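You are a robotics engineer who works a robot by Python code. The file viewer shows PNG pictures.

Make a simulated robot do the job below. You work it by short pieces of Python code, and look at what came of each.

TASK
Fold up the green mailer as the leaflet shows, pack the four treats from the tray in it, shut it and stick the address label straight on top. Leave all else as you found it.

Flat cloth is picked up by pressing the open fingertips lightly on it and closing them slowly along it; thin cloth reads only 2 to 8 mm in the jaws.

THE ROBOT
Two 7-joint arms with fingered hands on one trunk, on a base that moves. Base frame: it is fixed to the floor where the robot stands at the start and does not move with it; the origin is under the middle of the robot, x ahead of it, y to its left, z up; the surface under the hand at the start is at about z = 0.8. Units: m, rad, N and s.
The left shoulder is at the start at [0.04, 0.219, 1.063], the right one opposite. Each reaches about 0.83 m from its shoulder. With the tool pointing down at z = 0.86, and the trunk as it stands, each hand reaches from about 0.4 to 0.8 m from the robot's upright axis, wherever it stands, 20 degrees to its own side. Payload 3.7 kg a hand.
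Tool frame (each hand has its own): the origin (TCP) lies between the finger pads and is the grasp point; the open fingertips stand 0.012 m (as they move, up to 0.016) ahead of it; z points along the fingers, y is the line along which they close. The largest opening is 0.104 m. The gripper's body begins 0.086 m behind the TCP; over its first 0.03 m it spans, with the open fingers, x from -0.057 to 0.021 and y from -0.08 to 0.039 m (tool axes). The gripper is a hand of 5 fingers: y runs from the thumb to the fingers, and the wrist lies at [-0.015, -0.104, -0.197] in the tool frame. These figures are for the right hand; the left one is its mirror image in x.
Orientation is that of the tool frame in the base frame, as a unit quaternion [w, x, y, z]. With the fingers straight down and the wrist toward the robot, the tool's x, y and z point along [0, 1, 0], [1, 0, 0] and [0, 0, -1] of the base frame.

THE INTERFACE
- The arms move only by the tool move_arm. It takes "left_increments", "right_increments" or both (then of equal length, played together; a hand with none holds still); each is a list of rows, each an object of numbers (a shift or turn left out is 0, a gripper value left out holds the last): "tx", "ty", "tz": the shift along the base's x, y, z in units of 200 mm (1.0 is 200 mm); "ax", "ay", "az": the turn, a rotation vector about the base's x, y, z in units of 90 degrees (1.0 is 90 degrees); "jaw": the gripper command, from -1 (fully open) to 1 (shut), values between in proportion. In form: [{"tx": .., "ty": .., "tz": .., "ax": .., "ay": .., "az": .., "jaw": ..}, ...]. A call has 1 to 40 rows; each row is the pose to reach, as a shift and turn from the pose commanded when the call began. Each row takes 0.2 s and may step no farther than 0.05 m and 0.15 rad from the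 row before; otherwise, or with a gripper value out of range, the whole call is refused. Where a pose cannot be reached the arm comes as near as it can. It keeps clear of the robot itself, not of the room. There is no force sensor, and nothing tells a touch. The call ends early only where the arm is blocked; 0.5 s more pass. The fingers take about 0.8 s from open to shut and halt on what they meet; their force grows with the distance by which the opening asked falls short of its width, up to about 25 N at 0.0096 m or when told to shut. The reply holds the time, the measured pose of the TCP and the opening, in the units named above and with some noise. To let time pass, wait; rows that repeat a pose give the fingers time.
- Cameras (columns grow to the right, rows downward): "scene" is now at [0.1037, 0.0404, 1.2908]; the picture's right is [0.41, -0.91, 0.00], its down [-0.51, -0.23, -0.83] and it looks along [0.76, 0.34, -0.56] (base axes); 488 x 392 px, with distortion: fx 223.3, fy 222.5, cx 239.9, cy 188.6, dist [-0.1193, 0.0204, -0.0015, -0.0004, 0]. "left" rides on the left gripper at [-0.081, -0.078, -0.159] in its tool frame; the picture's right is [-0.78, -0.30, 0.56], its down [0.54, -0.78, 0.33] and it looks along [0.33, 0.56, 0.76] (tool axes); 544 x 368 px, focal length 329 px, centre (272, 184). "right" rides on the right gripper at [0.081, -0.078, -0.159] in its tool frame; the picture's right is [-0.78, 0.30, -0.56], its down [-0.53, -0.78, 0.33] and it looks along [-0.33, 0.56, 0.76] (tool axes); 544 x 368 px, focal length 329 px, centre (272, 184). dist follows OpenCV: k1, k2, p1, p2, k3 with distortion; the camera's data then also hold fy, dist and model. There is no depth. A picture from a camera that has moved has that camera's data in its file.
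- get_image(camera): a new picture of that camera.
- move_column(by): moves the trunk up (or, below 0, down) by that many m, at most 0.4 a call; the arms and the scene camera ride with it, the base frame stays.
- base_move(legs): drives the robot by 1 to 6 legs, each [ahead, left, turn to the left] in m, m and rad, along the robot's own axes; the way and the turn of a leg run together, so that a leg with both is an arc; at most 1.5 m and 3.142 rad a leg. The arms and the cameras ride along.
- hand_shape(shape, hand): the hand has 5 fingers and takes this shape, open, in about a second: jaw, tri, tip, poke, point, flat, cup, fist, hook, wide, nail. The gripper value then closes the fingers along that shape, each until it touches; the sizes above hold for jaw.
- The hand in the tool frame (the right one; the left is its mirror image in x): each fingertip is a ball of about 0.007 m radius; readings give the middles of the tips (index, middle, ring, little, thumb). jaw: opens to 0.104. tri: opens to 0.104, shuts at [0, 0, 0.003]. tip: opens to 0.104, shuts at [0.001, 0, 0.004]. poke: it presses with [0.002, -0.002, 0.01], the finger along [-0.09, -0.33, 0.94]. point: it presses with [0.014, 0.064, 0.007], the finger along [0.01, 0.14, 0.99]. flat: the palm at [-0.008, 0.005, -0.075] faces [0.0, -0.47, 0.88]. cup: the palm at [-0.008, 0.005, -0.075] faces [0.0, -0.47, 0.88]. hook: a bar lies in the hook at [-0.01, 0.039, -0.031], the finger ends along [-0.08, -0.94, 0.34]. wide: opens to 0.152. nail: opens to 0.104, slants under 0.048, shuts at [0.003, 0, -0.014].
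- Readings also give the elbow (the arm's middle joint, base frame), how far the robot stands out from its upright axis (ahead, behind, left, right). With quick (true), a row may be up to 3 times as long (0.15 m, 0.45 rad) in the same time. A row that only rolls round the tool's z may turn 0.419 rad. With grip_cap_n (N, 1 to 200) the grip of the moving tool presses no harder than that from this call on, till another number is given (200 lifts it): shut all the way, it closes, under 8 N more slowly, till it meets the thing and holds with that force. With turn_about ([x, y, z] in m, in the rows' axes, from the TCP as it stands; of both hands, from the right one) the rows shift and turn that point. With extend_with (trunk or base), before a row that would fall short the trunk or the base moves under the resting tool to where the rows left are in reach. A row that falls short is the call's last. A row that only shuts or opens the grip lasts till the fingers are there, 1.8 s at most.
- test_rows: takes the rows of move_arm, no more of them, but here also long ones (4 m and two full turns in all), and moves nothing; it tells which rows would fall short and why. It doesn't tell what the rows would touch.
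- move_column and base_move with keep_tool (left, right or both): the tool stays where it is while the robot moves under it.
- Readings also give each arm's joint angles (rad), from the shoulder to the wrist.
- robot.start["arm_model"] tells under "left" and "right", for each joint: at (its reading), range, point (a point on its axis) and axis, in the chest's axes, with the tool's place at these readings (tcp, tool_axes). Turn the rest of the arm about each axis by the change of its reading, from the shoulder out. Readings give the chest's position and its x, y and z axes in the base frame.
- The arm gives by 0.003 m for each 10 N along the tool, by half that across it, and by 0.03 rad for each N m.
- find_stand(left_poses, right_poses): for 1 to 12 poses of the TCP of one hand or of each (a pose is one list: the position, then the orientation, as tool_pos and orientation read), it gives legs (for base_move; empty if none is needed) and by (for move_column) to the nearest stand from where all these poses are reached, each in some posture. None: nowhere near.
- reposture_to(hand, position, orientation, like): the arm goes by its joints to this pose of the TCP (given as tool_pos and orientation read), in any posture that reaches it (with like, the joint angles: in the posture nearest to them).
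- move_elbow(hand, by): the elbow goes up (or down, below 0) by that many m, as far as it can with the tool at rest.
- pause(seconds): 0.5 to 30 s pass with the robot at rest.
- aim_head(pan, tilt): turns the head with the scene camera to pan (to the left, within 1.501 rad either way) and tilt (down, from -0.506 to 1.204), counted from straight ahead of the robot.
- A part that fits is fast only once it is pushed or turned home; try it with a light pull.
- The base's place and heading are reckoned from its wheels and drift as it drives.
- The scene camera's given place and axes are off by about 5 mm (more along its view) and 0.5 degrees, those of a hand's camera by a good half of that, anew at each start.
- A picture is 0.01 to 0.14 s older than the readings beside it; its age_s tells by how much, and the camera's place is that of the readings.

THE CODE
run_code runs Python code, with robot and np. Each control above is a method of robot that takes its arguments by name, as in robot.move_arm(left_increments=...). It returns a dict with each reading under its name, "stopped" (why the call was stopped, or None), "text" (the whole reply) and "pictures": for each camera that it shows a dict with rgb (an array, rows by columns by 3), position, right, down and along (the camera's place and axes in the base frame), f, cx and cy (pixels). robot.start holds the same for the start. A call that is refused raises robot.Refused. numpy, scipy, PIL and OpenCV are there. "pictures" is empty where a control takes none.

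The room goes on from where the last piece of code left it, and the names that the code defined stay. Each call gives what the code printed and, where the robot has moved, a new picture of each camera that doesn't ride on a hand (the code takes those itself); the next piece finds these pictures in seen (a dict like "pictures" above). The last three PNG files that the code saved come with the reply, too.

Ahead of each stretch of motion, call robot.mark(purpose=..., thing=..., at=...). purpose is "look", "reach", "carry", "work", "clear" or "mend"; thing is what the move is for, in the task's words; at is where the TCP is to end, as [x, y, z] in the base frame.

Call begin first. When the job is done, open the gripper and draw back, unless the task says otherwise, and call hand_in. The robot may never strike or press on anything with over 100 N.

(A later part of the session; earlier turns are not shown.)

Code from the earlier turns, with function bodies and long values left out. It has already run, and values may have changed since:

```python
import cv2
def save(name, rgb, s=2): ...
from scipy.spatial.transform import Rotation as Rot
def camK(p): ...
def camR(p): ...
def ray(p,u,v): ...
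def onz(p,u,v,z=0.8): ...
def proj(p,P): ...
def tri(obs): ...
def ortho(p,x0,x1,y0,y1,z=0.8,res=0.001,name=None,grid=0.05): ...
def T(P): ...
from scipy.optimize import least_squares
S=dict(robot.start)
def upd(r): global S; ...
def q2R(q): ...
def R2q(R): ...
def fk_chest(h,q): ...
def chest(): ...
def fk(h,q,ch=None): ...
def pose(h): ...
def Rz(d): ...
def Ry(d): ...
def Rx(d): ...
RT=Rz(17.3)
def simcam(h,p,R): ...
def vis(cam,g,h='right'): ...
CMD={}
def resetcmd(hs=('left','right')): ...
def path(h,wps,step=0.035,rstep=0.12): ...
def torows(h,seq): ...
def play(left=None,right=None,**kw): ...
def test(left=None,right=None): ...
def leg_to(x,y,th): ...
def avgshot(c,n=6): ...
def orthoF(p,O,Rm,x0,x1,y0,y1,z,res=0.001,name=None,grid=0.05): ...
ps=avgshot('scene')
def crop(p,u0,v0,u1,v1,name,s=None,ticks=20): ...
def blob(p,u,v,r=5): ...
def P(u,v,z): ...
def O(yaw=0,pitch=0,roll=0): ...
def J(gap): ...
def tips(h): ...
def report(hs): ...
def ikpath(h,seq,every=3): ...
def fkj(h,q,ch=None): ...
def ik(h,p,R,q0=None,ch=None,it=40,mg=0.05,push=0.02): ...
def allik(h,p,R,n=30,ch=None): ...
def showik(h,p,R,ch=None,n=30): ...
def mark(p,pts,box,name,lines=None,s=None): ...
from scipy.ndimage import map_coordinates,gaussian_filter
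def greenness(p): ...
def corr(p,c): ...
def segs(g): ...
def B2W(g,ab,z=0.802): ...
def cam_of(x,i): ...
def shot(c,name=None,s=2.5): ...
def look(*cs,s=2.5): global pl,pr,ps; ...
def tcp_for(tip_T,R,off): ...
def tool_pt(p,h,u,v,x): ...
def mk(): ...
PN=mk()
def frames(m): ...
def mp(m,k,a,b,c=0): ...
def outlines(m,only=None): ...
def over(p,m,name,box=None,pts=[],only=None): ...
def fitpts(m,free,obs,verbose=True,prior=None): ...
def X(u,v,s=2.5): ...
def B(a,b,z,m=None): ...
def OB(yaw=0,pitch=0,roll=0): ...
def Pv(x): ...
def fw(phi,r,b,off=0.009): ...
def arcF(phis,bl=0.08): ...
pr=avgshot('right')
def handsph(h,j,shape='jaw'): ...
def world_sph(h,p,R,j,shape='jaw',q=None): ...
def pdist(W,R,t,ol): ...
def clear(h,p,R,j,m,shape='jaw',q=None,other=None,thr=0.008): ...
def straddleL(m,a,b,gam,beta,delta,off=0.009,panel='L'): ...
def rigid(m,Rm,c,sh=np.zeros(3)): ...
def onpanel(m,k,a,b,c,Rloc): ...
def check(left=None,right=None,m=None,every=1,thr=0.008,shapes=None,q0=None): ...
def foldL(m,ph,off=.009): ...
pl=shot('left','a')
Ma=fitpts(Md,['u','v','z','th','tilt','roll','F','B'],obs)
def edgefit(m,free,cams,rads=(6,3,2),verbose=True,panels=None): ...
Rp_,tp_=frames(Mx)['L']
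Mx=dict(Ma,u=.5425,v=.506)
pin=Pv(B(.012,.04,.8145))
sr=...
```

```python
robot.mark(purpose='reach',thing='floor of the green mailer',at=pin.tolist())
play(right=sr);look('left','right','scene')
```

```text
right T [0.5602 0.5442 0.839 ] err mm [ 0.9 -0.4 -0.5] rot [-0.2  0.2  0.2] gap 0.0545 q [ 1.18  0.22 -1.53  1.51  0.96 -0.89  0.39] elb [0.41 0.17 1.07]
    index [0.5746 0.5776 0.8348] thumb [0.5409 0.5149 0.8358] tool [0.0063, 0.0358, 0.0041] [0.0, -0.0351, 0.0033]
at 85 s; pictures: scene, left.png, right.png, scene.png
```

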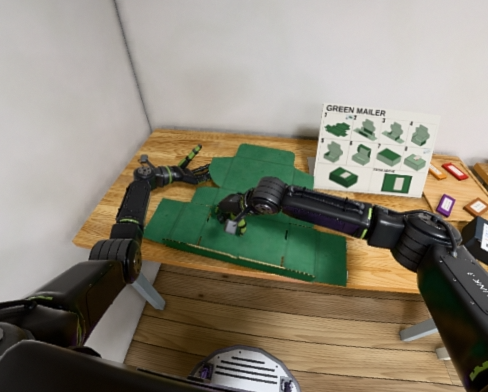

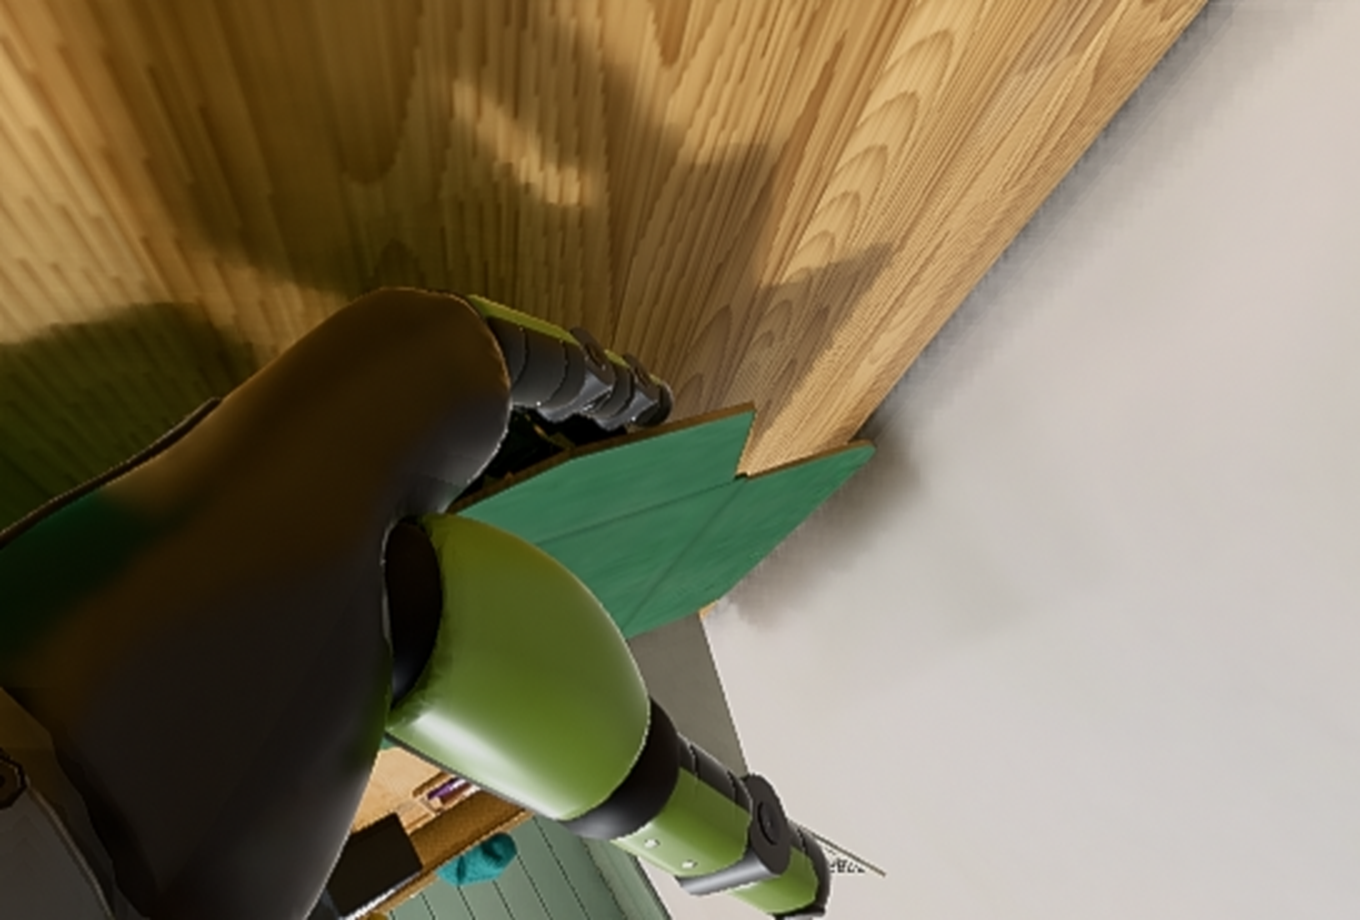

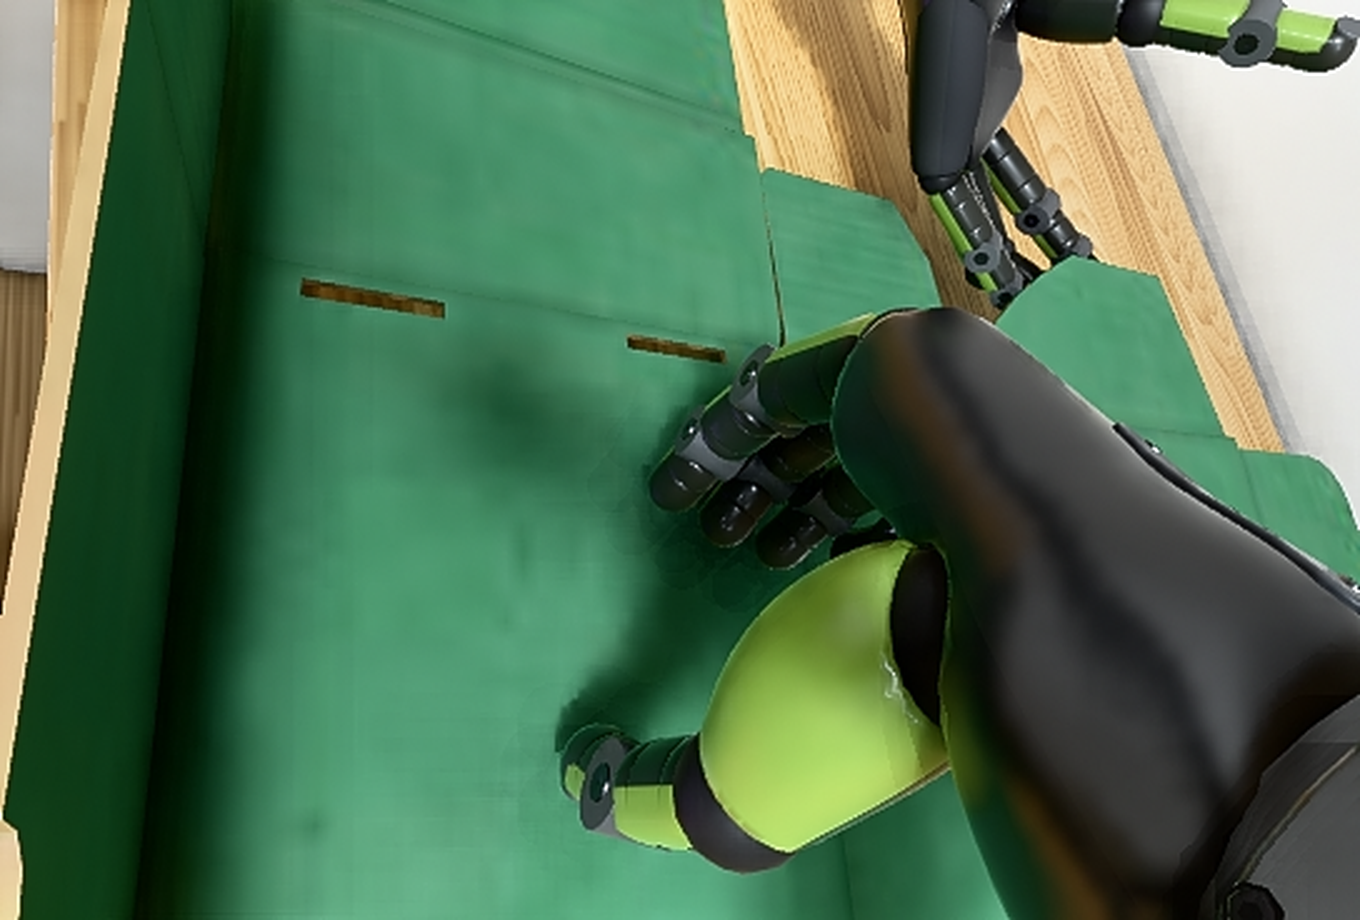

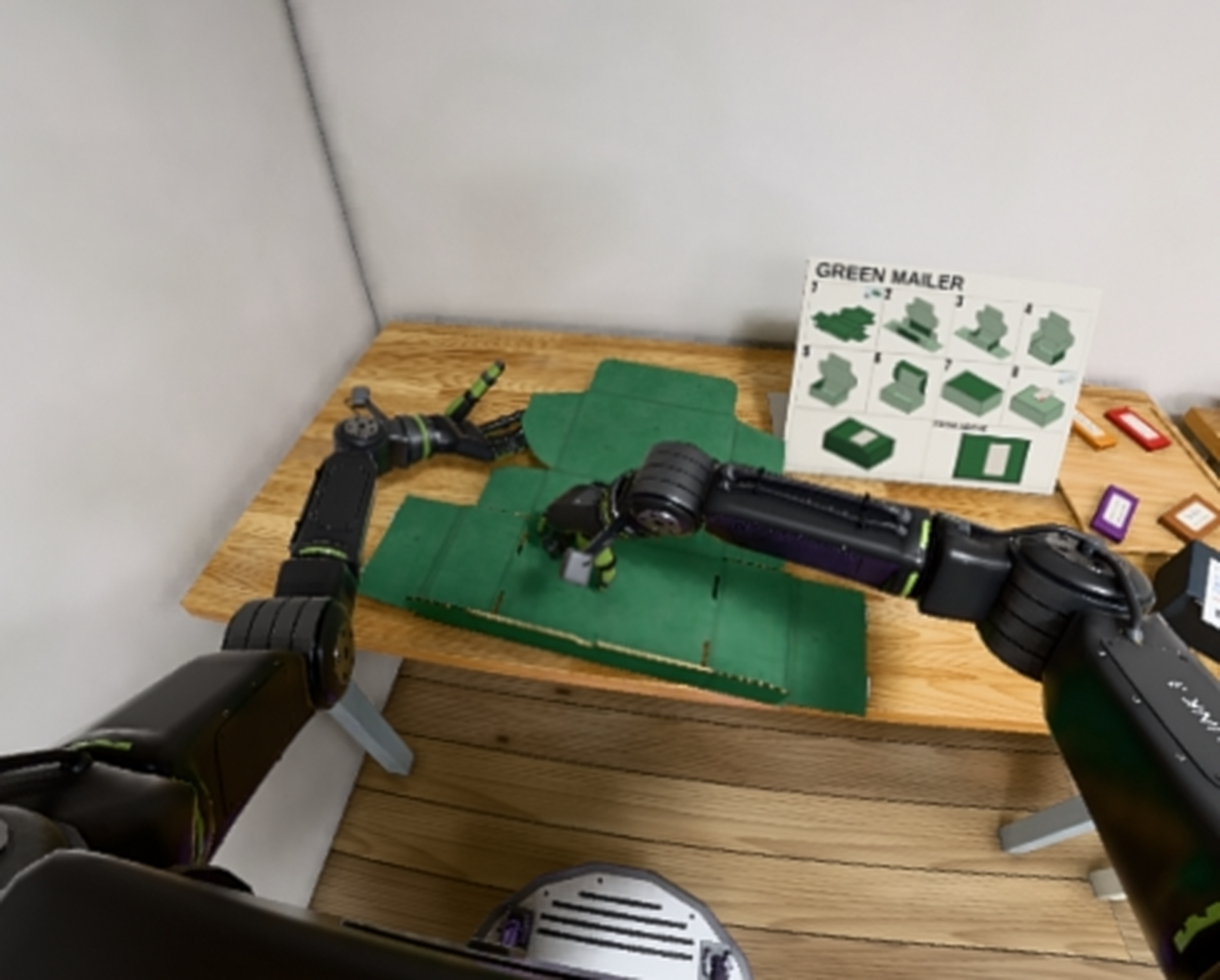

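```python
obs=[(pr,'base',-.0432,.1226,*X(373,298)),(pr,'base',.0432,.1226,*X(676,349)),(pr,'Sl',.083,.213,*X(753,137)),(pr,'L',.32,.114,*X(1238,440)),(pr,'Dl',.292,.19,*X(1160,277)),(pr,'F',-.1643,.011,*X(5,825)),
     (ps,'Il',.075,.2988,*X(407,496)),(ps,'base',.0432,-.1226,*X(717,587)),(ps,'base',-.0432,-.1226,*X(706,654)),(ps,'Ir',-.075,-.2988,*X(865,715)),(pl,'L',.32,.114,*X(738,476)),(pl,'Dl',.292,.19,*X(752,406))]
Mx=fitpts(Mx,['u','v','z','th','tilt','roll','F','B','Dl'],obs)
M=dict(Mx,tilt=0,roll=0,z=.802,B=0,F=87,Dl=0,u=Mx['u']+.0005)
def mB(ph):return dict(M,B=ph,L=np.interp(ph,[10,30,140],[3,7,11]))
def foldL(ph,off=.009):
    return straddleL(mB(ph),np.interp(ph,[12,30,55],[.255,.235,.208]),np.interp(ph,[12,30,55],[.145,.13,.108]),np.interp(ph,[15,35,65],[42,32,0]),np.interp(ph,[15,50],[18,26]),np.interp(ph,[60,140],[0,22]),off)
PH=[14,20,27,34,41,48,55,62,69,76,83,90,97,104,111,118,125,132,139]
sl=path('left',[dict(zip(('p','R'),foldL(ph)),n=1) for ph in PH])
print(np.linalg.norm(sl[0][0]-CMD['left']['p']),np.degrees(Rot.from_matrix(sl[0][1]@CMD['left']['R'].T).magnitude()),max(np.degrees(Rot.from_matrix(a[1]@b[1].T).magnitude()) for a,b in zip(sl,sl[1:])))
Q=check(sl,None,lambda i:mB(PH[i]),thr=0.004)
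```

```text
{'u': 0.5401, 'v': 0.5064, 'z': 0.8149, 'th': -5.5156, 'tilt': -4.9298, 'roll': 1.1547, 'F': 85.4087, 'B': 3.1181, 'Dl': 4.283} [-0.8 -0.1 -0.2 -0.2 -0.7 -0.4 -1.9  1.5 -0.6  0.6  0.   0.2  1.1  0.2  0.  -0.4  0.4 -0.5 -0.1 -0.1  0.3  2.1  2.8 -0.8]
0.0311630754710058 14.472369183765048 10.932098386993294
l 0 [0.782 0.651 0.891]  [ 0.97  0.25  0.24  0.13  1.57 -1.18  0.9 ] EBl:palm_ -5,palm__ -1,li_ 1 | Dl:ix_ -1,ix 1,mi 1,mi_ 2 | table:li_ -0,palm_ 3
l 1 [0.764 0.649 0.903]  [ 0.95  0.25  0.28  0.13  1.61 -1.27  0.75] EBl:palm_ -8,palm__ -5,li_ 0 | Dl:ix_ -0,ix 1,mi 1,mi_ 2
l 2 [0.743 0.646 0.915] ERR 0.004 [ 0.96  0.27  0.3   0.08  1.65 -1.38  0.56] EBl:palm_ -9,palm__ -7,li_ 3 | Dl:ix_ 0,mi 1,ix 1,mi_ 2
l 3 [0.723 0.644 0.922] ERR 0.009 [ 1.03  0.3   0.29  0.08  1.68 -1.5   0.35] L:ri 3 | EBl:palm__ -9,palm_ -8 | Dl:ix_ 1,ix 1,mi 1,mi_ 2 | table:wr__ 1
l 4 [0.704 0.641 0.928] ERR 0.020 [ 0.96  0.29  0.24  0.08  1.7  -1.6   0.32] L:mi 2,ri 3 | EBl:palm__ -6,palm_ -5 | Dl:ix 1,mi 1,ix_ 1,mi_ 2
l 5 [0.686 0.638 0.931] ERR 0.025 [ 0.98  0.3   0.16  0.08  1.7  -1.69  0.2 ] L:mi 1,ix 1,mi_ 3,ri 3 | EBl:palm__ -2,palm_ -1 | Dl:ix 1,ix_ 1,mi 1,mi_ 2
l 6 [0.667 0.633 0.933] ERR 0.022 [ 1.02  0.31  0.07  0.08  1.68 -1.75  0.07] L:ix 1,mi 1,ix_ 1,mi_ 2 | EBl:palm_ 2,palm__ 3 | Dl:ix_ 1,ix 3,mi_ 3
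l 7 [0.653 0.634 0.94 ] ERR 0.010 [ 1.12  0.33 -0.02  0.08  1.63 -1.78 -0.11] L:mi 1,ix 1,ix_ 1,mi_ 2 | Dl:ix_ 2,mi_ 3,ri_ 3
l 8 [0.636 0.635 0.944] ERR 0.002 [ 1.08  0.33 -0.03  0.08  1.62 -1.8  -0.15] L:mi 1,ix 2,ix_ 2,ri 2 | Dl:ix_ 2,ri_ 3,mi_ 3,ri 3
l 9 [0.62  0.636 0.945] ERR 0.011 [ 1.07  0.34 -0.02  0.08  1.63 -1.84 -0.25] L:mi 1,ri 2,ri_ 2,mi_ 2 | Dl:ri_ 2,ix_ 3,ri 3,mi_ 3
l 10 [0.603 0.638 0.944] ERR 0.019 [ 1.05  0.34 -0.01  0.08  1.64 -1.88 -0.35] L:ri 1,mi 1,ri_ 2,mi_ 2 | Dl:ri_ 2,ri 2,mi_ 3,ix_ 3
l 11 [0.586 0.64  0.94 ] ERR 0.026 [ 1.03  0.35  0.01  0.08  1.65 -1.92 -0.45] L:ri 0,mi 1,ri_ 1,mi_ 2 | Dl:ri_ 1,ri 2,mi_ 3,ix_ 4
l 12 [0.569 0.641 0.935] ERR 0.033 [ 1.    0.35  0.02  0.08  1.66 -1.95 -0.56] L:ri -0,ri_ 1,mi 1,mi_ 2 | Dl:ri_ 1,ri 1,mi_ 3,li 3
l 13 [0.553 0.643 0.927] ERR 0.038 [ 0.99  0.38 -0.73  0.08  2.42 -1.96 -0.69] L:ri -1,ri_ 0,mi 1,mi_ 2 | Dl:ri_ 0,ri 1,li 2,li_ 2
l 14 [0.538 0.644 0.918] ERR 0.043 [ 0.97  0.39 -1.12  0.08  2.81 -1.96 -0.81] L:ri -1,ri_ -1,mi 1,mi_ 2 | Dl:ri_ -1,ri 0,li 1,li_ 1
l 15 [0.525 0.646 0.907] ERR 0.047 [ 0.94  0.39 -1.11  0.08  2.81 -1.96 -0.92] L:ri -2,ri_ -1,mi 1,mi_ 2 | EFl:th -3,th_ 1 | Dl:ri_ -1,li -0,ri 0,li_ 0 | other:mi 2,ri 4
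l 16 [0.512 0.647 0.894] ERR 0.050 [ 0.91  0.39 -1.1   0.08  2.81 -1.96 -1.04] B:li 4 | L:ri -2,ri_ -2,mi 1,li 2 | EFl:th_ -10,th -3 | Dl:ri_ -2,li -1,li_ -1,ri -0 | other:ri 3,mi 4
l 17 [0.501 0.648 0.879] ERR 0.051 [ 0.87  0.39 -1.09  0.08  2.81 -1.96 -1.15] B:li 3,li_ 4 | L:ri -3,ri_ -2,mi 1,li 1 | EFl:th_ -11 | Dl:li -2,ri_ -2,li_ -2,ri -1
l 18 [0.492 0.649 0.864] ERR 0.051 [ 0.84  0.39 -1.08  0.08  2.81 -1.96 -1.27] B:li 3,li_ 3 | L:ri -4,ri_ -3,li 0,mi 1 | EFl:th_ -10 | Dl:li -3,li_ -3,ri_ -3,ri -1 | table:arm_ -3,wr__ -2
at 85 s; pictures: none, as the robot has not moved
```

```python
_chest0=chest
SHIFT=np.zeros(3)
def chest():
    c,C=_chest0();return c+RT@SHIFT,C
def mB(ph):return dict(M,B=ph,L=np.interp(ph,[10,30,90,140],[3,8,15,20]))
def foldL(ph,off=.009):
    return straddleL(mB(ph),np.interp(ph,[12,30,55],[.258,.245,.228]),np.interp(ph,[12,30,55],[.15,.135,.118]),np.interp(ph,[15,35,65],[38,25,0]),np.interp(ph,[15,50],[14,24]),np.interp(ph,[60,140],[0,22]),off)
PH=[14,20,26,32,38,44,50,56,62,68,74,80,86,92]
sl=path('left',[dict(zip(('p','R'),foldL(ph)),n=1) for ph in PH])
pin=Pv(B(-.025,.035,.8145));sr=[(pin,OB(72),J(.055))]*len(sl)
for SHIFT in (np.array([0.07,0,-0.03]),):
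    Q=check(sl,sr[:1],lambda i:mB(PH[i]),thr=0.0,q0={'left':[0.7,0.4,0.1,1.0,1.4,-1.1,1.5]})
    for ph in(20,44,68,92):print(ph,allik('left',*foldL(ph),n=8)[:1],clear('right',pin,OB(72),J(.055),mB(ph),thr=0.01))
SHIFT=np.zeros(3)
```

```text
l 0 [0.789 0.653 0.894]   Dl:ix_ -3
r 0 [0.519 0.544 0.814]  [ 1.14  0.29 -1.59  1.88  0.83 -0.98  0.52] 
l 1 [0.773 0.65  0.909]   Dl:ix_ -2
l 2 [0.755 0.648 0.922]   Dl:ix_ -1
l 3 [0.738 0.647 0.932]   Dl:ix_ -1
l 13 [0.57  0.65  0.952]  [ 0.29  0.42  0.21  1.44  1.97 -1.68  0.11] 
20 [(np.float64(0.8355961524164162), array([ 0.6907,  0.7409, -0.8327,  1.0725, -0.4777,  0.8035, -2.1664]))] base:ix 0,mi 0,th 0,ri 4 | table:ix 3,mi 3,th 3,ri 7
44 [(np.float64(0.3147371689099434), array([ 0.6868,  0.6624, -0.6542,  0.9224, -0.5282,  1.288 , -2.6872]))] base:ix 0,mi 0,th 0,ri 4 | table:ix 3,mi 3,th 3,ri 7
68 [(np.float64(0.04999999999999982), array([ 0.6064,  0.76  , -0.5074,  1.1867, -0.7311,  1.3705, -2.952 ]))] base:ix 0,mi 0,th 0,ri 4 | table:ix 3,mi 3,th 3,ri 7
92 [(np.float64(0.05339780075128653), array([ 1.3745,  1.1024, -2.0406,  1.4347, -2.8089, -1.2098, -0.8678]))] base:ix 0,mi 0,th 0,ri 4 | table:ix 3,mi 3,th 3,ri 7
at 85 s; pictures: none, as the robot has not moved
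```

```python
robot.mark(purpose='reach',thing='back wall of the green mailer',at=CMD['left']['p'].tolist())
r=upd(robot.base_move(legs=[[0.08,0,0]],keep_tool='both'));print(r['stopped'],S['robot x, y, heading'],T(S['chest position']));report(['left','right'])
look('right','left','scene')
```

```text
None [0.0267, 0.4724, 0.297] [0.1661 0.4446 1.1822]
left T [0.7929 0.6783 0.902 ] err mm [ 0.3 -0.7  3.6] rot [ 0.2 -0.1 -0.1] gap 0.1015 q [ 0.39  0.29  0.15  1.27  1.38 -1.07  1.79] elb [0.34 0.76 0.91]
    index [0.8169 0.6691 0.8487] thumb [0.7765 0.6884 0.9579] tool [-0.006, 0.0588, 0.0026] [-0.0004, -0.0591, 0.0025]
right T [0.5603 0.5448 0.8392] err mm [ 1.   0.2 -0.3] rot [-0.1  0.   0.2] gap 0.0545 q [ 1.12  0.27 -1.56  1.81  0.75 -1.02  0.65] elb [0.48 0.16 1.05]
    index [0.5746 0.5782 0.835 ] thumb [0.541  0.5155 0.836 ] tool [0.0063, 0.0358, 0.0041] [0.0, -0.0351, 0.0033]
at 87 s; pictures: scene, right.png, left.png, scene.png
```

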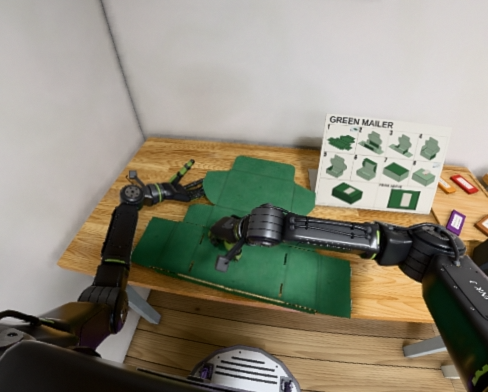

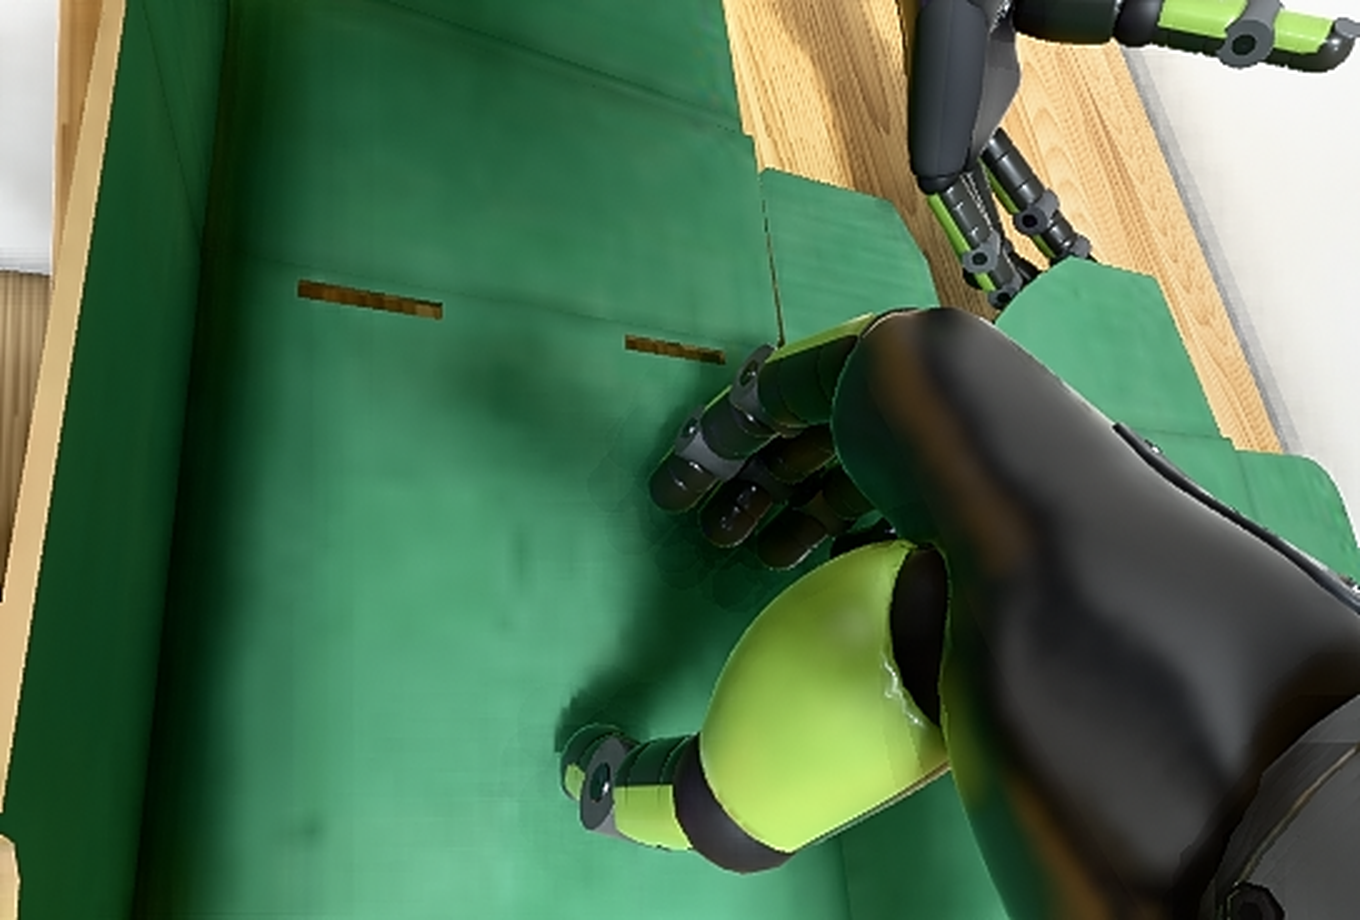

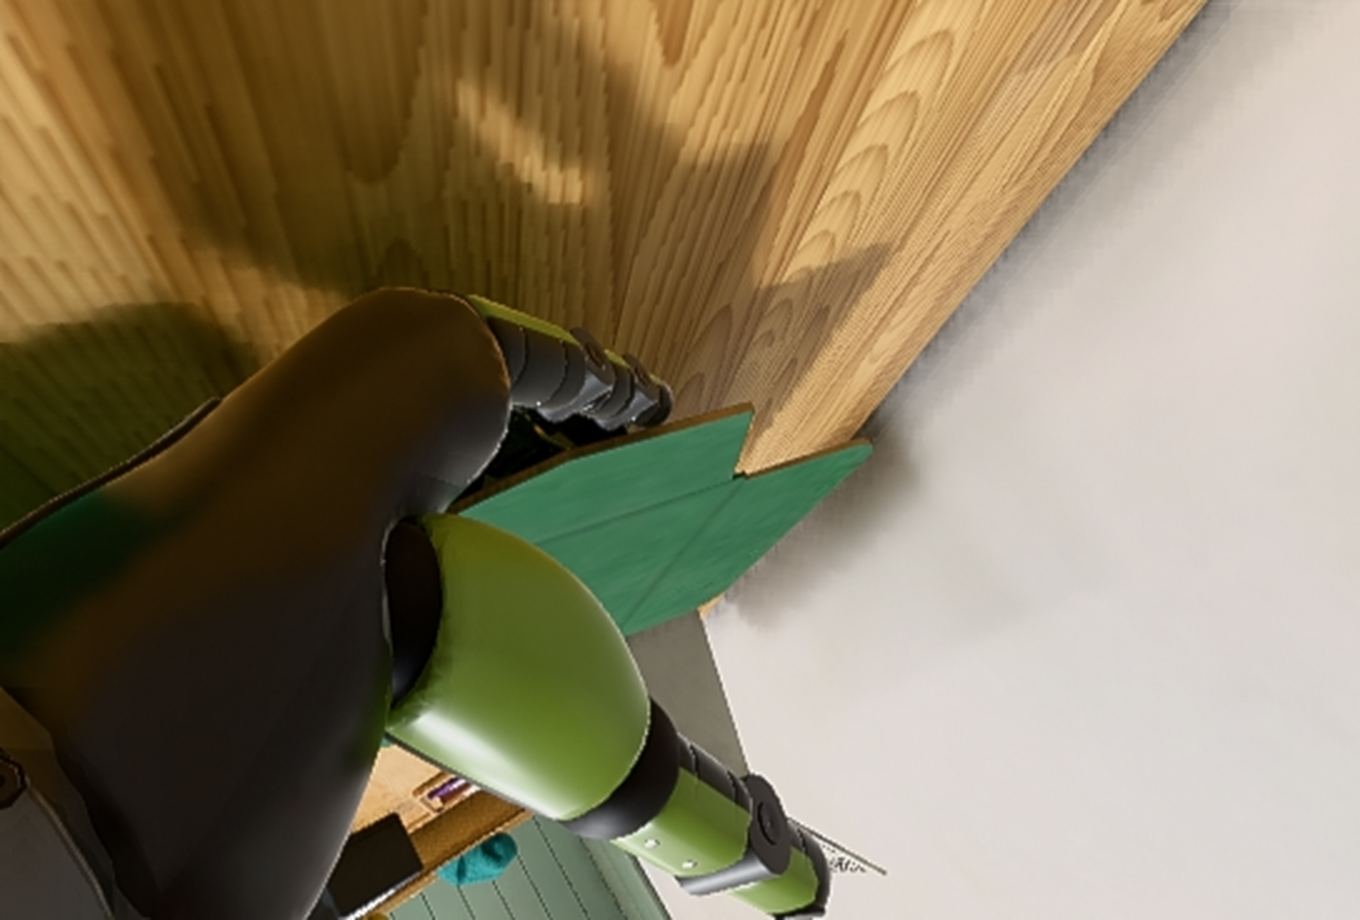

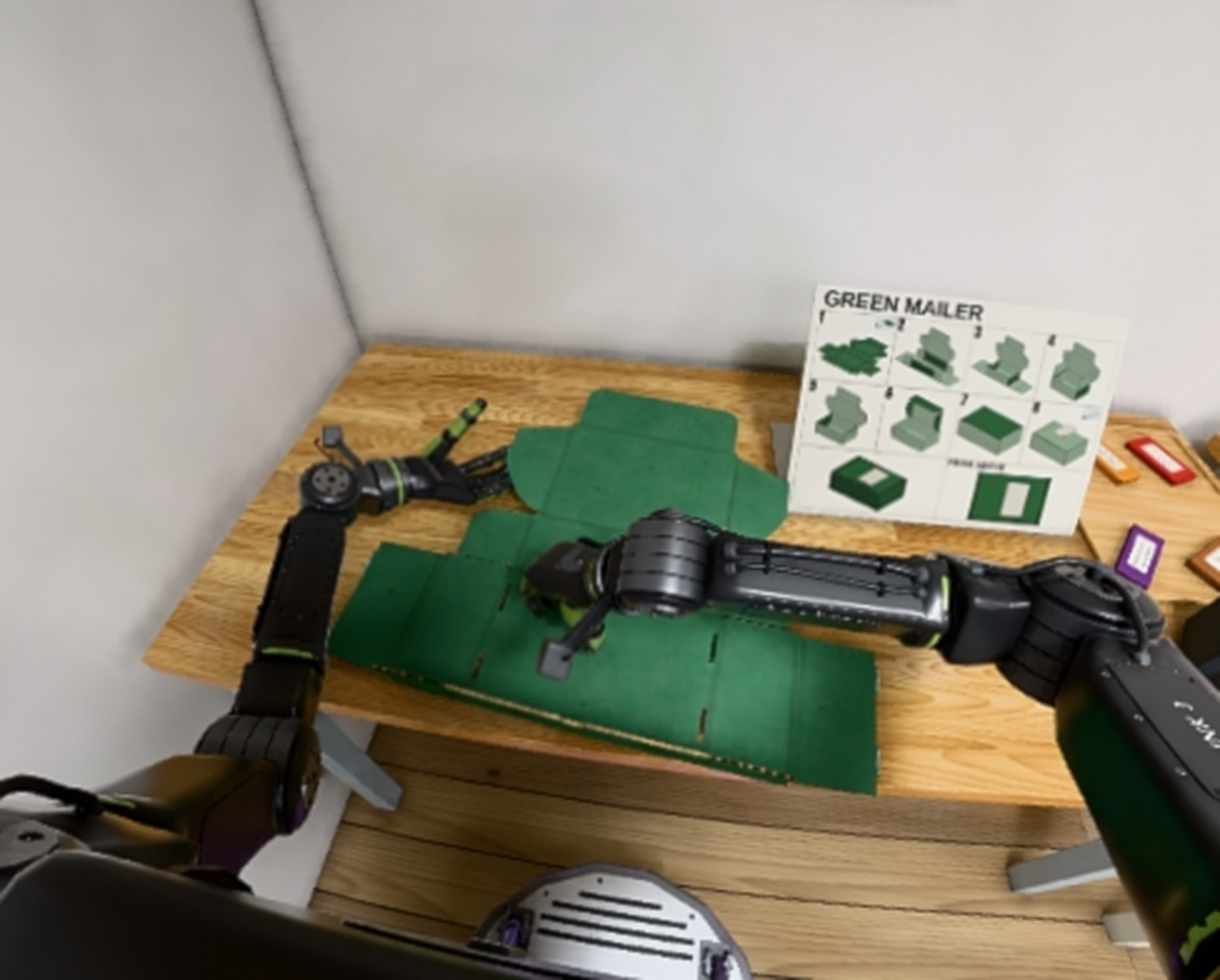

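```python
def arcL(phs):return [dict(zip(('p','R'),foldL(ph)),n=1) for ph in phs]
sr=path('right',[dict(p=pin+[0,0,.012],R=OB(72),n=3),dict(p=pin+[0,0,-.009],n=3)])
p0,R0_=foldL(13)
sl=path('left',[dict(n=5),dict(p=p0,R=R0_,n=3)]+arcL([19,25,31,37,43,49]))
if test(left=sl,right=sr)['text'].startswith('every'):
    robot.mark(purpose='work',thing='back wall of the green mailer (fold up)',at=foldL(92)[0].tolist())
    play(left=sl,right=sr);look('left','right','scene')
```

```text
every row is in reach
left fingertips at the last pose, as now bent (base frame): [[0.524, 0.806, 0.934], [0.517, 0.801, 0.92], [0.51, 0.798, 0.904], [0.502, 0.811, 0.885], [0.416, 0.83, 0.974]]
right fingertips at the last pose, as now bent (base frame): [[0.332, 0.71, 0.801], [0.349, 0.708, 0.801], [0.365, 0.706, 0.805], [0.38, 0.708, 0.817], [0.331, 0.64, 0.802]]
Traceback (most recent call last):
  File "code62", line 8, in <module>
    play(left=sl,right=sr);look('left','right','scene')
    ~~~~^^^^^^^^^^^^^^^^^^
  File "code7", line 33, in play
    r=upd(robot.move_arm(**args,**kw))
          ~~~~~~~~~~~~~~^^^^^^^^^^^^^
Refused: row 10 steps farther than a row can; nothing moved
at 87 s; pictures: scene
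```

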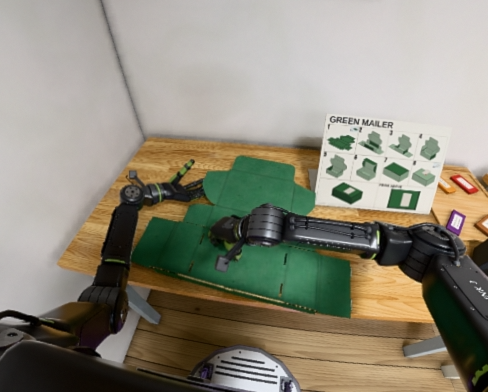

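```python
def path(h,wps,step=0.035,rstep=0.13):
    p,R,j=CMD[h]['p'],CMD[h]['R'],CMD[h]['j'];out=[]
    for w in wps:
        p2=np.array(w.get('p',p),float);R2=w.get('R',R);j2=w.get('j',j);rv=Rot.from_matrix(R2@R.T).as_rotvec();d,a=np.linalg.norm(p2-p),np.linalg.norm(rv)
        n=w.get('n') or max(1,int(np.ceil(d/w.get('step',step)-1e-6)),int(np.ceil(a/w.get('rstep',rstep)-1e-6)))
        n=max(n,int(np.ceil(d/0.049)),int(np.ceil(a/0.146)))
        for k in range(1,n+1):
            s=k/n;out.append((p+(p2-p)*s,Rot.from_rotvec(rv*s).as_matrix()@R,j+(j2-j)*s))
        p,R,j=p2,R2,j2
    return out
sl=path('left',[dict(n=5),dict(p=p0,R=R0_,n=3)]+arcL(np.arange(17,50,4)));print(len(sl))
play(left=sl,right=sr);look('left','right','scene')
```

```text
17
left T [0.6903 0.6427 0.9507] err mm [-0.1 -0.9  1.7] rot [ 0.2 -0.4  0.5] gap 0.1039 q [ 0.58  0.3   0.2   0.88  1.78 -1.68  0.52] elb [0.39 0.76 0.94]
    index [0.7396 0.6144 0.9341] thumb [0.6425 0.6679 0.9747] tool [-0.006, 0.0588, 0.0026] [-0.0004, -0.0591, 0.0025]
right T [0.5206 0.5458 0.8149] err mm [1.5 2.1 9.4] rot [ 0.6 -0.3  0.1] gap 0.0555 q [ 1.08  0.3  -1.62  1.86  0.75 -0.93  0.52] elb [0.47 0.15 1.04]
    index [0.5292 0.5806 0.811 ] thumb [0.5059 0.5127 0.8116] tool [0.0059, 0.0353, 0.0043] [0.0003, -0.0362, 0.0029]
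at 91 s; pictures: scene, left.png, right.png, scene.png
```

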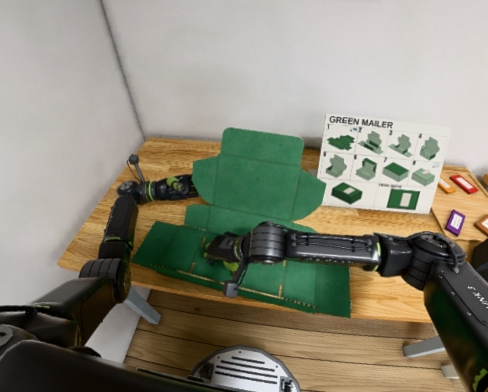

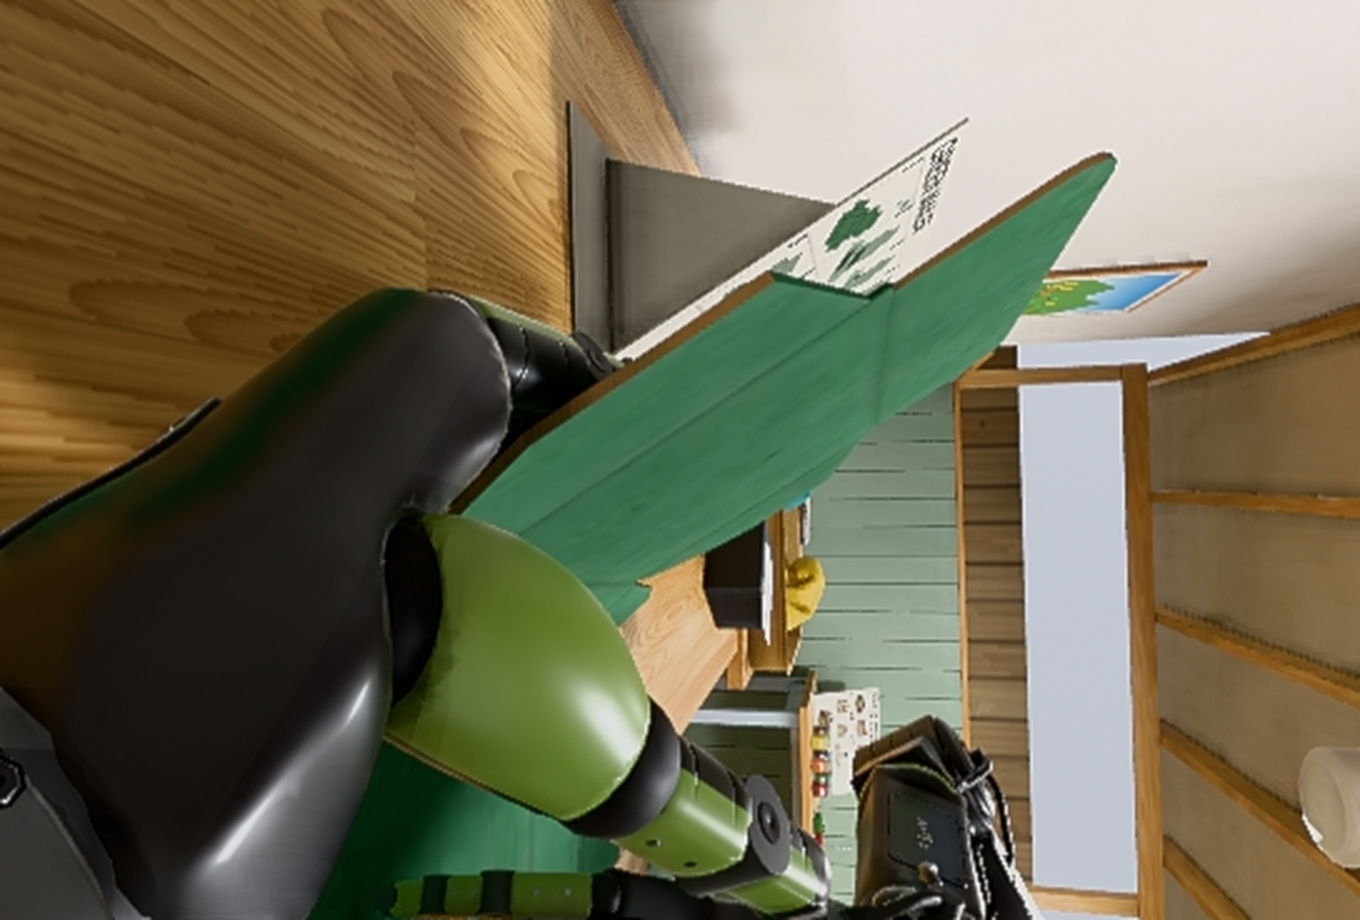

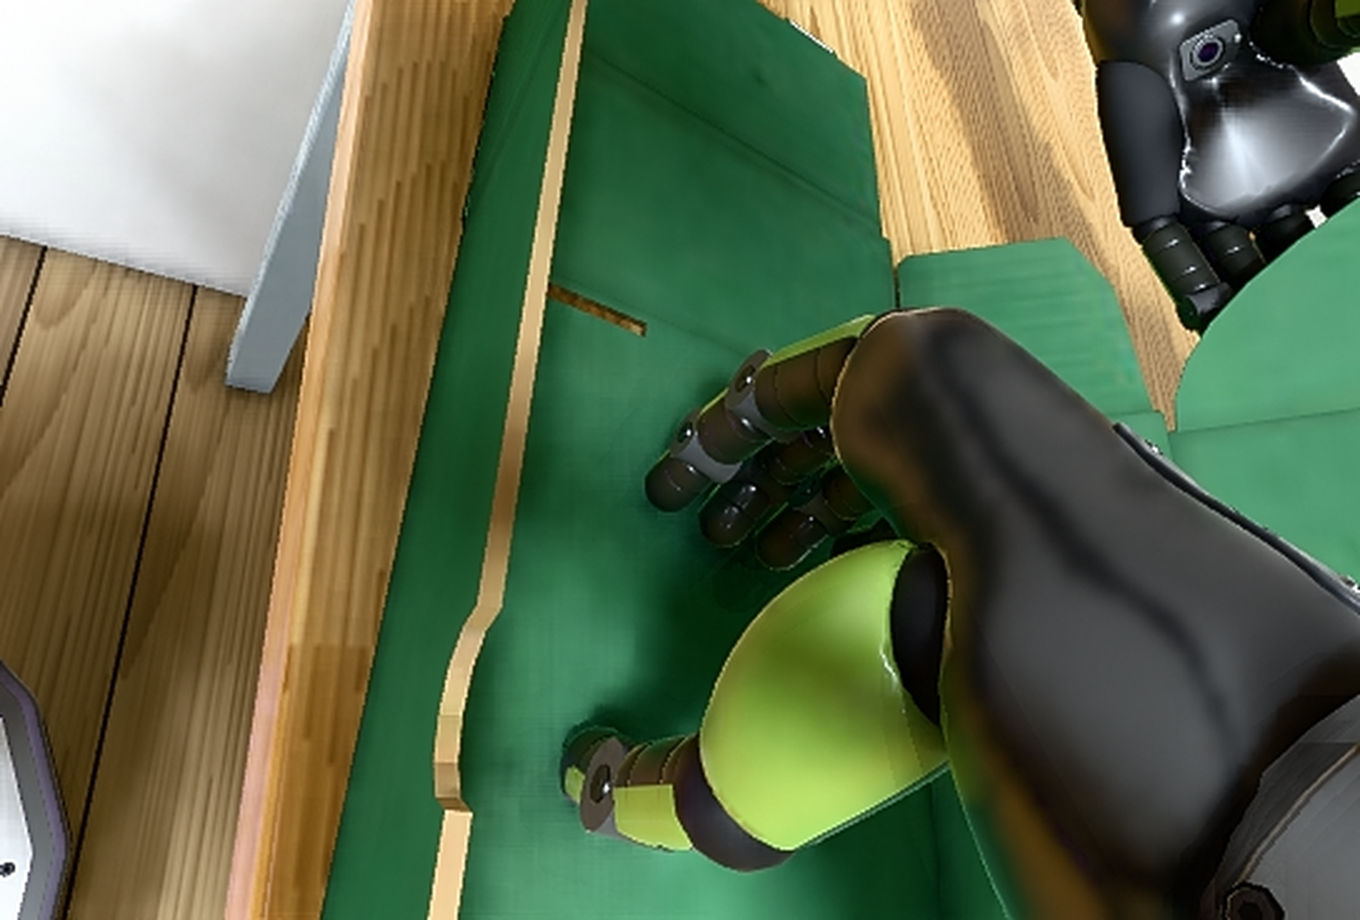

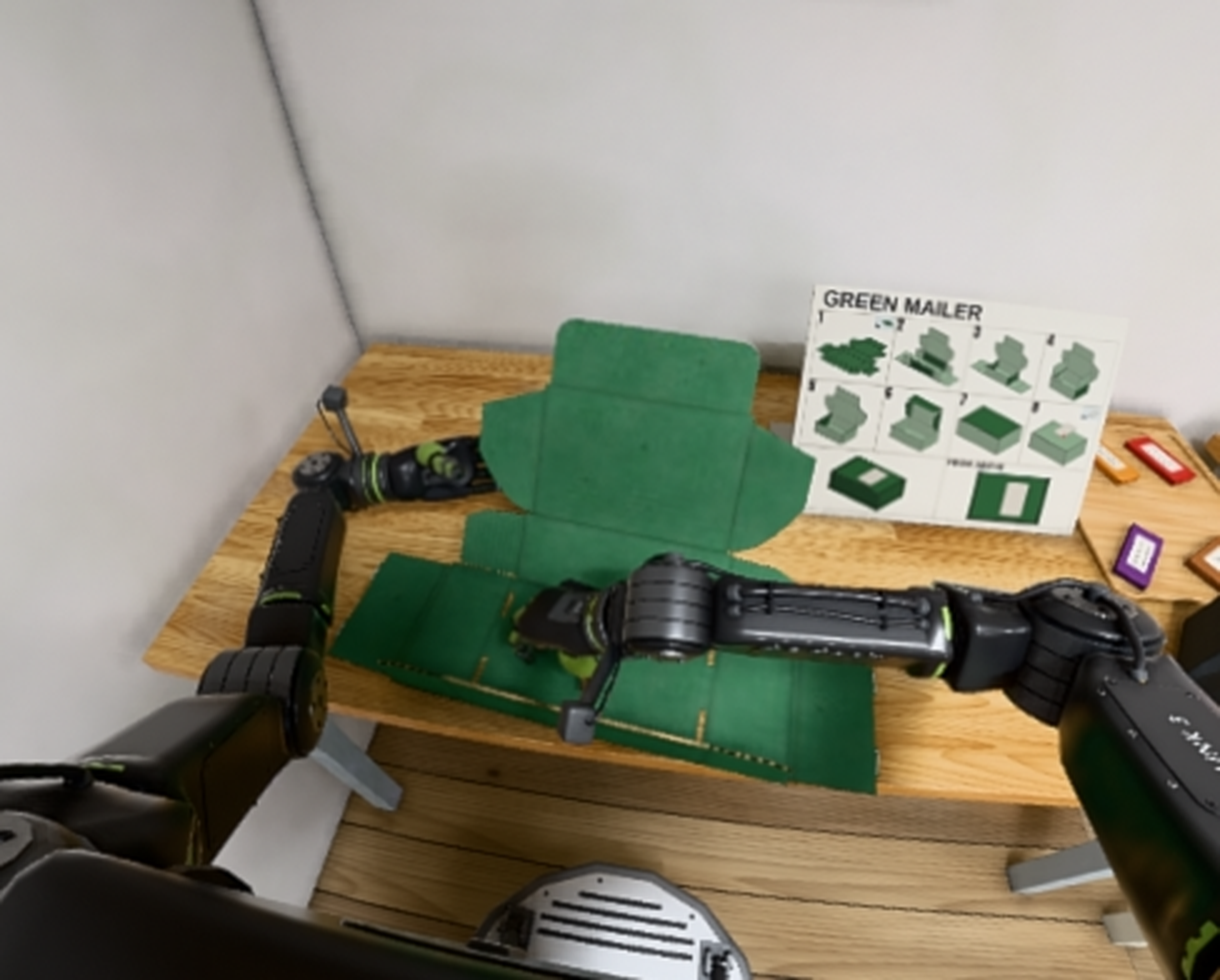

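```python
obs=[(pr,'Sl',.083,.213,*X(888,240)),(pr,'Il',.075,.2988,*X(865,80)),(pr,'base',-.0265,.1226,*X(645,331)),(pr,'B',.1655,.1255,*X(1161,412)),(pr,'F',-.1643,.011,*X(491,608)),(pr,'F',-.1643,-.011,*X(457,811)),
     (ps,'Il',.075,.2988,*X(389,551)),(ps,'base',-.0432,-.1226,*X(700,725)),(ps,'Ir',-.075,-.2988,*X(874,793)),(ps,'Il',-.075,.2988,*X(330,655)),(pl,'L',.32,.114,*X(880,290)),(pl,'Dl',.292,.19,*X(772,273)),
     (ps,'L',.32,.114,*X(549,385)),(ps,'L',.32,-.114,*X(752,418)),(ps,'L',.1655,-.12,*X(729,551)),(ps,'L',.1655,.12,*X(531,512))]
Mx=fitpts(mB(49),['u','v','th','F','B','L','Dl'],obs);over(ps,Mx,'a',(110,110,380,330))
```

```text
{'u': 0.5425, 'v': 0.5075, 'th': -5.664, 'F': 82.9487, 'B': 46.5346, 'L': 12.5495, 'Dl': 5.0558} [ 0.7 -0.8 -0.4 -0.6 -0.1 -1.3  1.7  0.7 -0.6 -1.2  0.7  1.3  1.1  0.5  0.4 -0.5 -0.9 -0.6  0.1 -0.8 -1.2  0.8  0.7 -0.5  0.1  1.6 -1.2  1.2 -0.5
  0.3  0.3  0.3]
at 91 s; pictures: a.png
```

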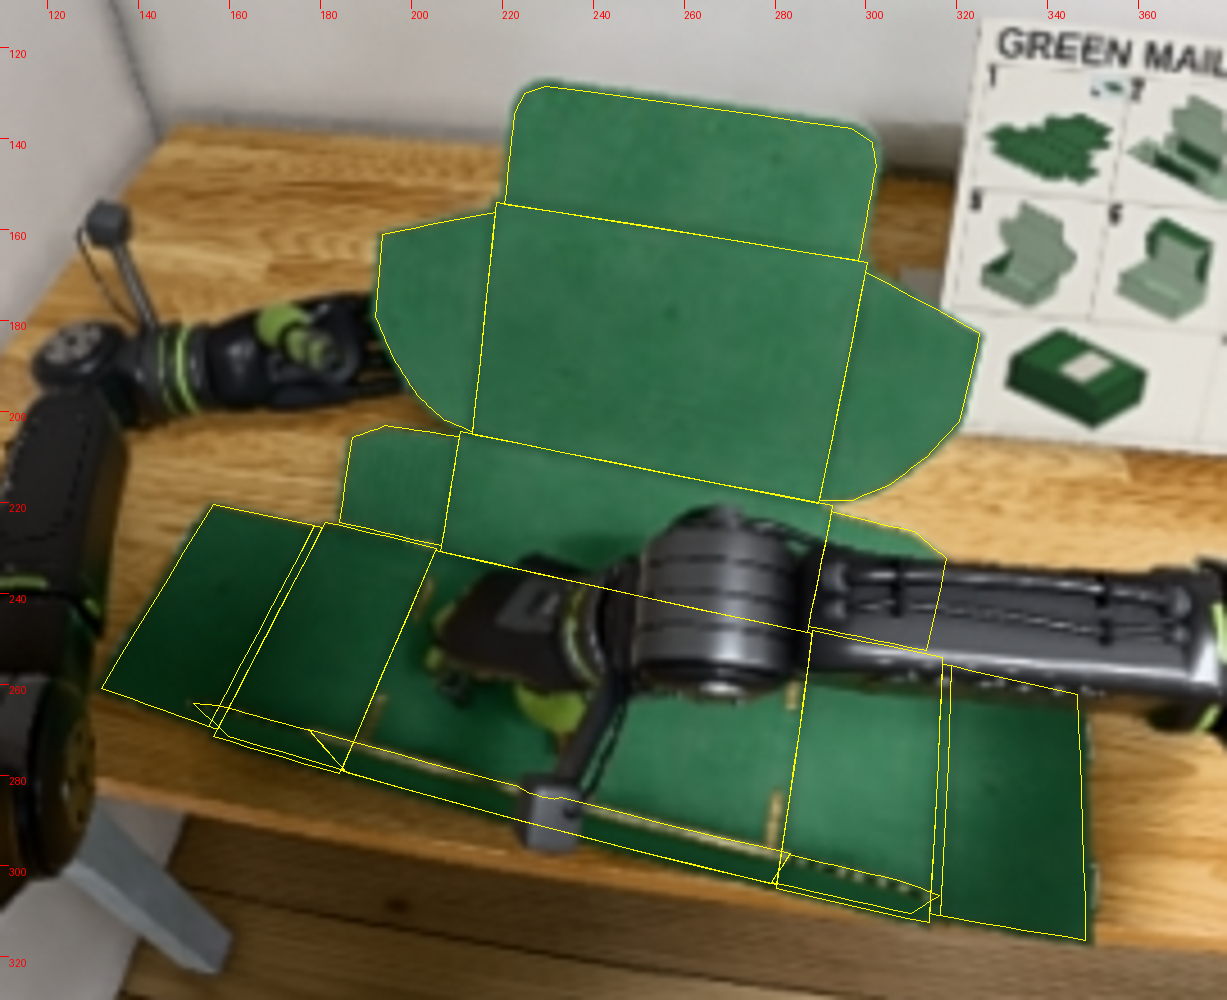

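```python
M=dict(M,u=Mx['u'],v=Mx['v'],th=Mx['th'],F=Mx['F'])
def mB(ph):return dict(M,B=ph,L=np.interp(ph,[10,46,90,140],[3,12.5,17,20]))
for ph in(85,92,98,104):print(ph,clear('right',*pose('right'),J(.055),mB(ph),q=S['right_joint angles'],thr=0.025))
PH=[52,57,62,67,73,79,85,91,96]
sl=path('left',arcL(PH));print(len(sl))
oth=world_sph('right',*pose('right'),J(.055),q=S['right_joint angles']);print(clear('left',*foldL(96),-1,mB(96),other=oth,thr=0.02));r=test(left=sl)
```

```text
85 base:th 0,ix 1,mi 1,ri 5 | table:th 3,ix 4,mi 4,ri 8
92 base:th 0,ix 1,mi 1,ri 5 | L:wr__ 23 | T:wr__ 23 | table:th 3,ix 4,mi 4,ri 8
98 base:th 0,ix 1,mi 1,ri 5 | L:wr__ -3,arm_ 3,li_ 17,palm_ 19 | T:wr__ -3,arm_ 3 | Dr:arm_ 4,wr__ 17 | table:th 3,ix 4,mi 4,ri 8
104 base:th 0,ix 1,mi 1,ri 5 | B:li_ 22 | L:wr__ -29,arm_ -23,li_ 4,palm__ 6 | T:wr__ -29,arm_ -22 | Dr:arm_ -20,wr__ 1 | table:th 3,ix 4,mi 4,ri 8
9
L:ri 1,mi 1,mi_ 4,ix 4 | Dl:ri -0,ri_ 0,mi 1,mi_ 2
every row is in reach
left fingertips at the last pose, as now bent (base frame): [[0.396, 0.772, 0.966], [0.399, 0.772, 0.948], [0.405, 0.777, 0.934], [0.408, 0.797, 0.919], [0.285, 0.799, 0.934]]
at 91 s; pictures: scene
```

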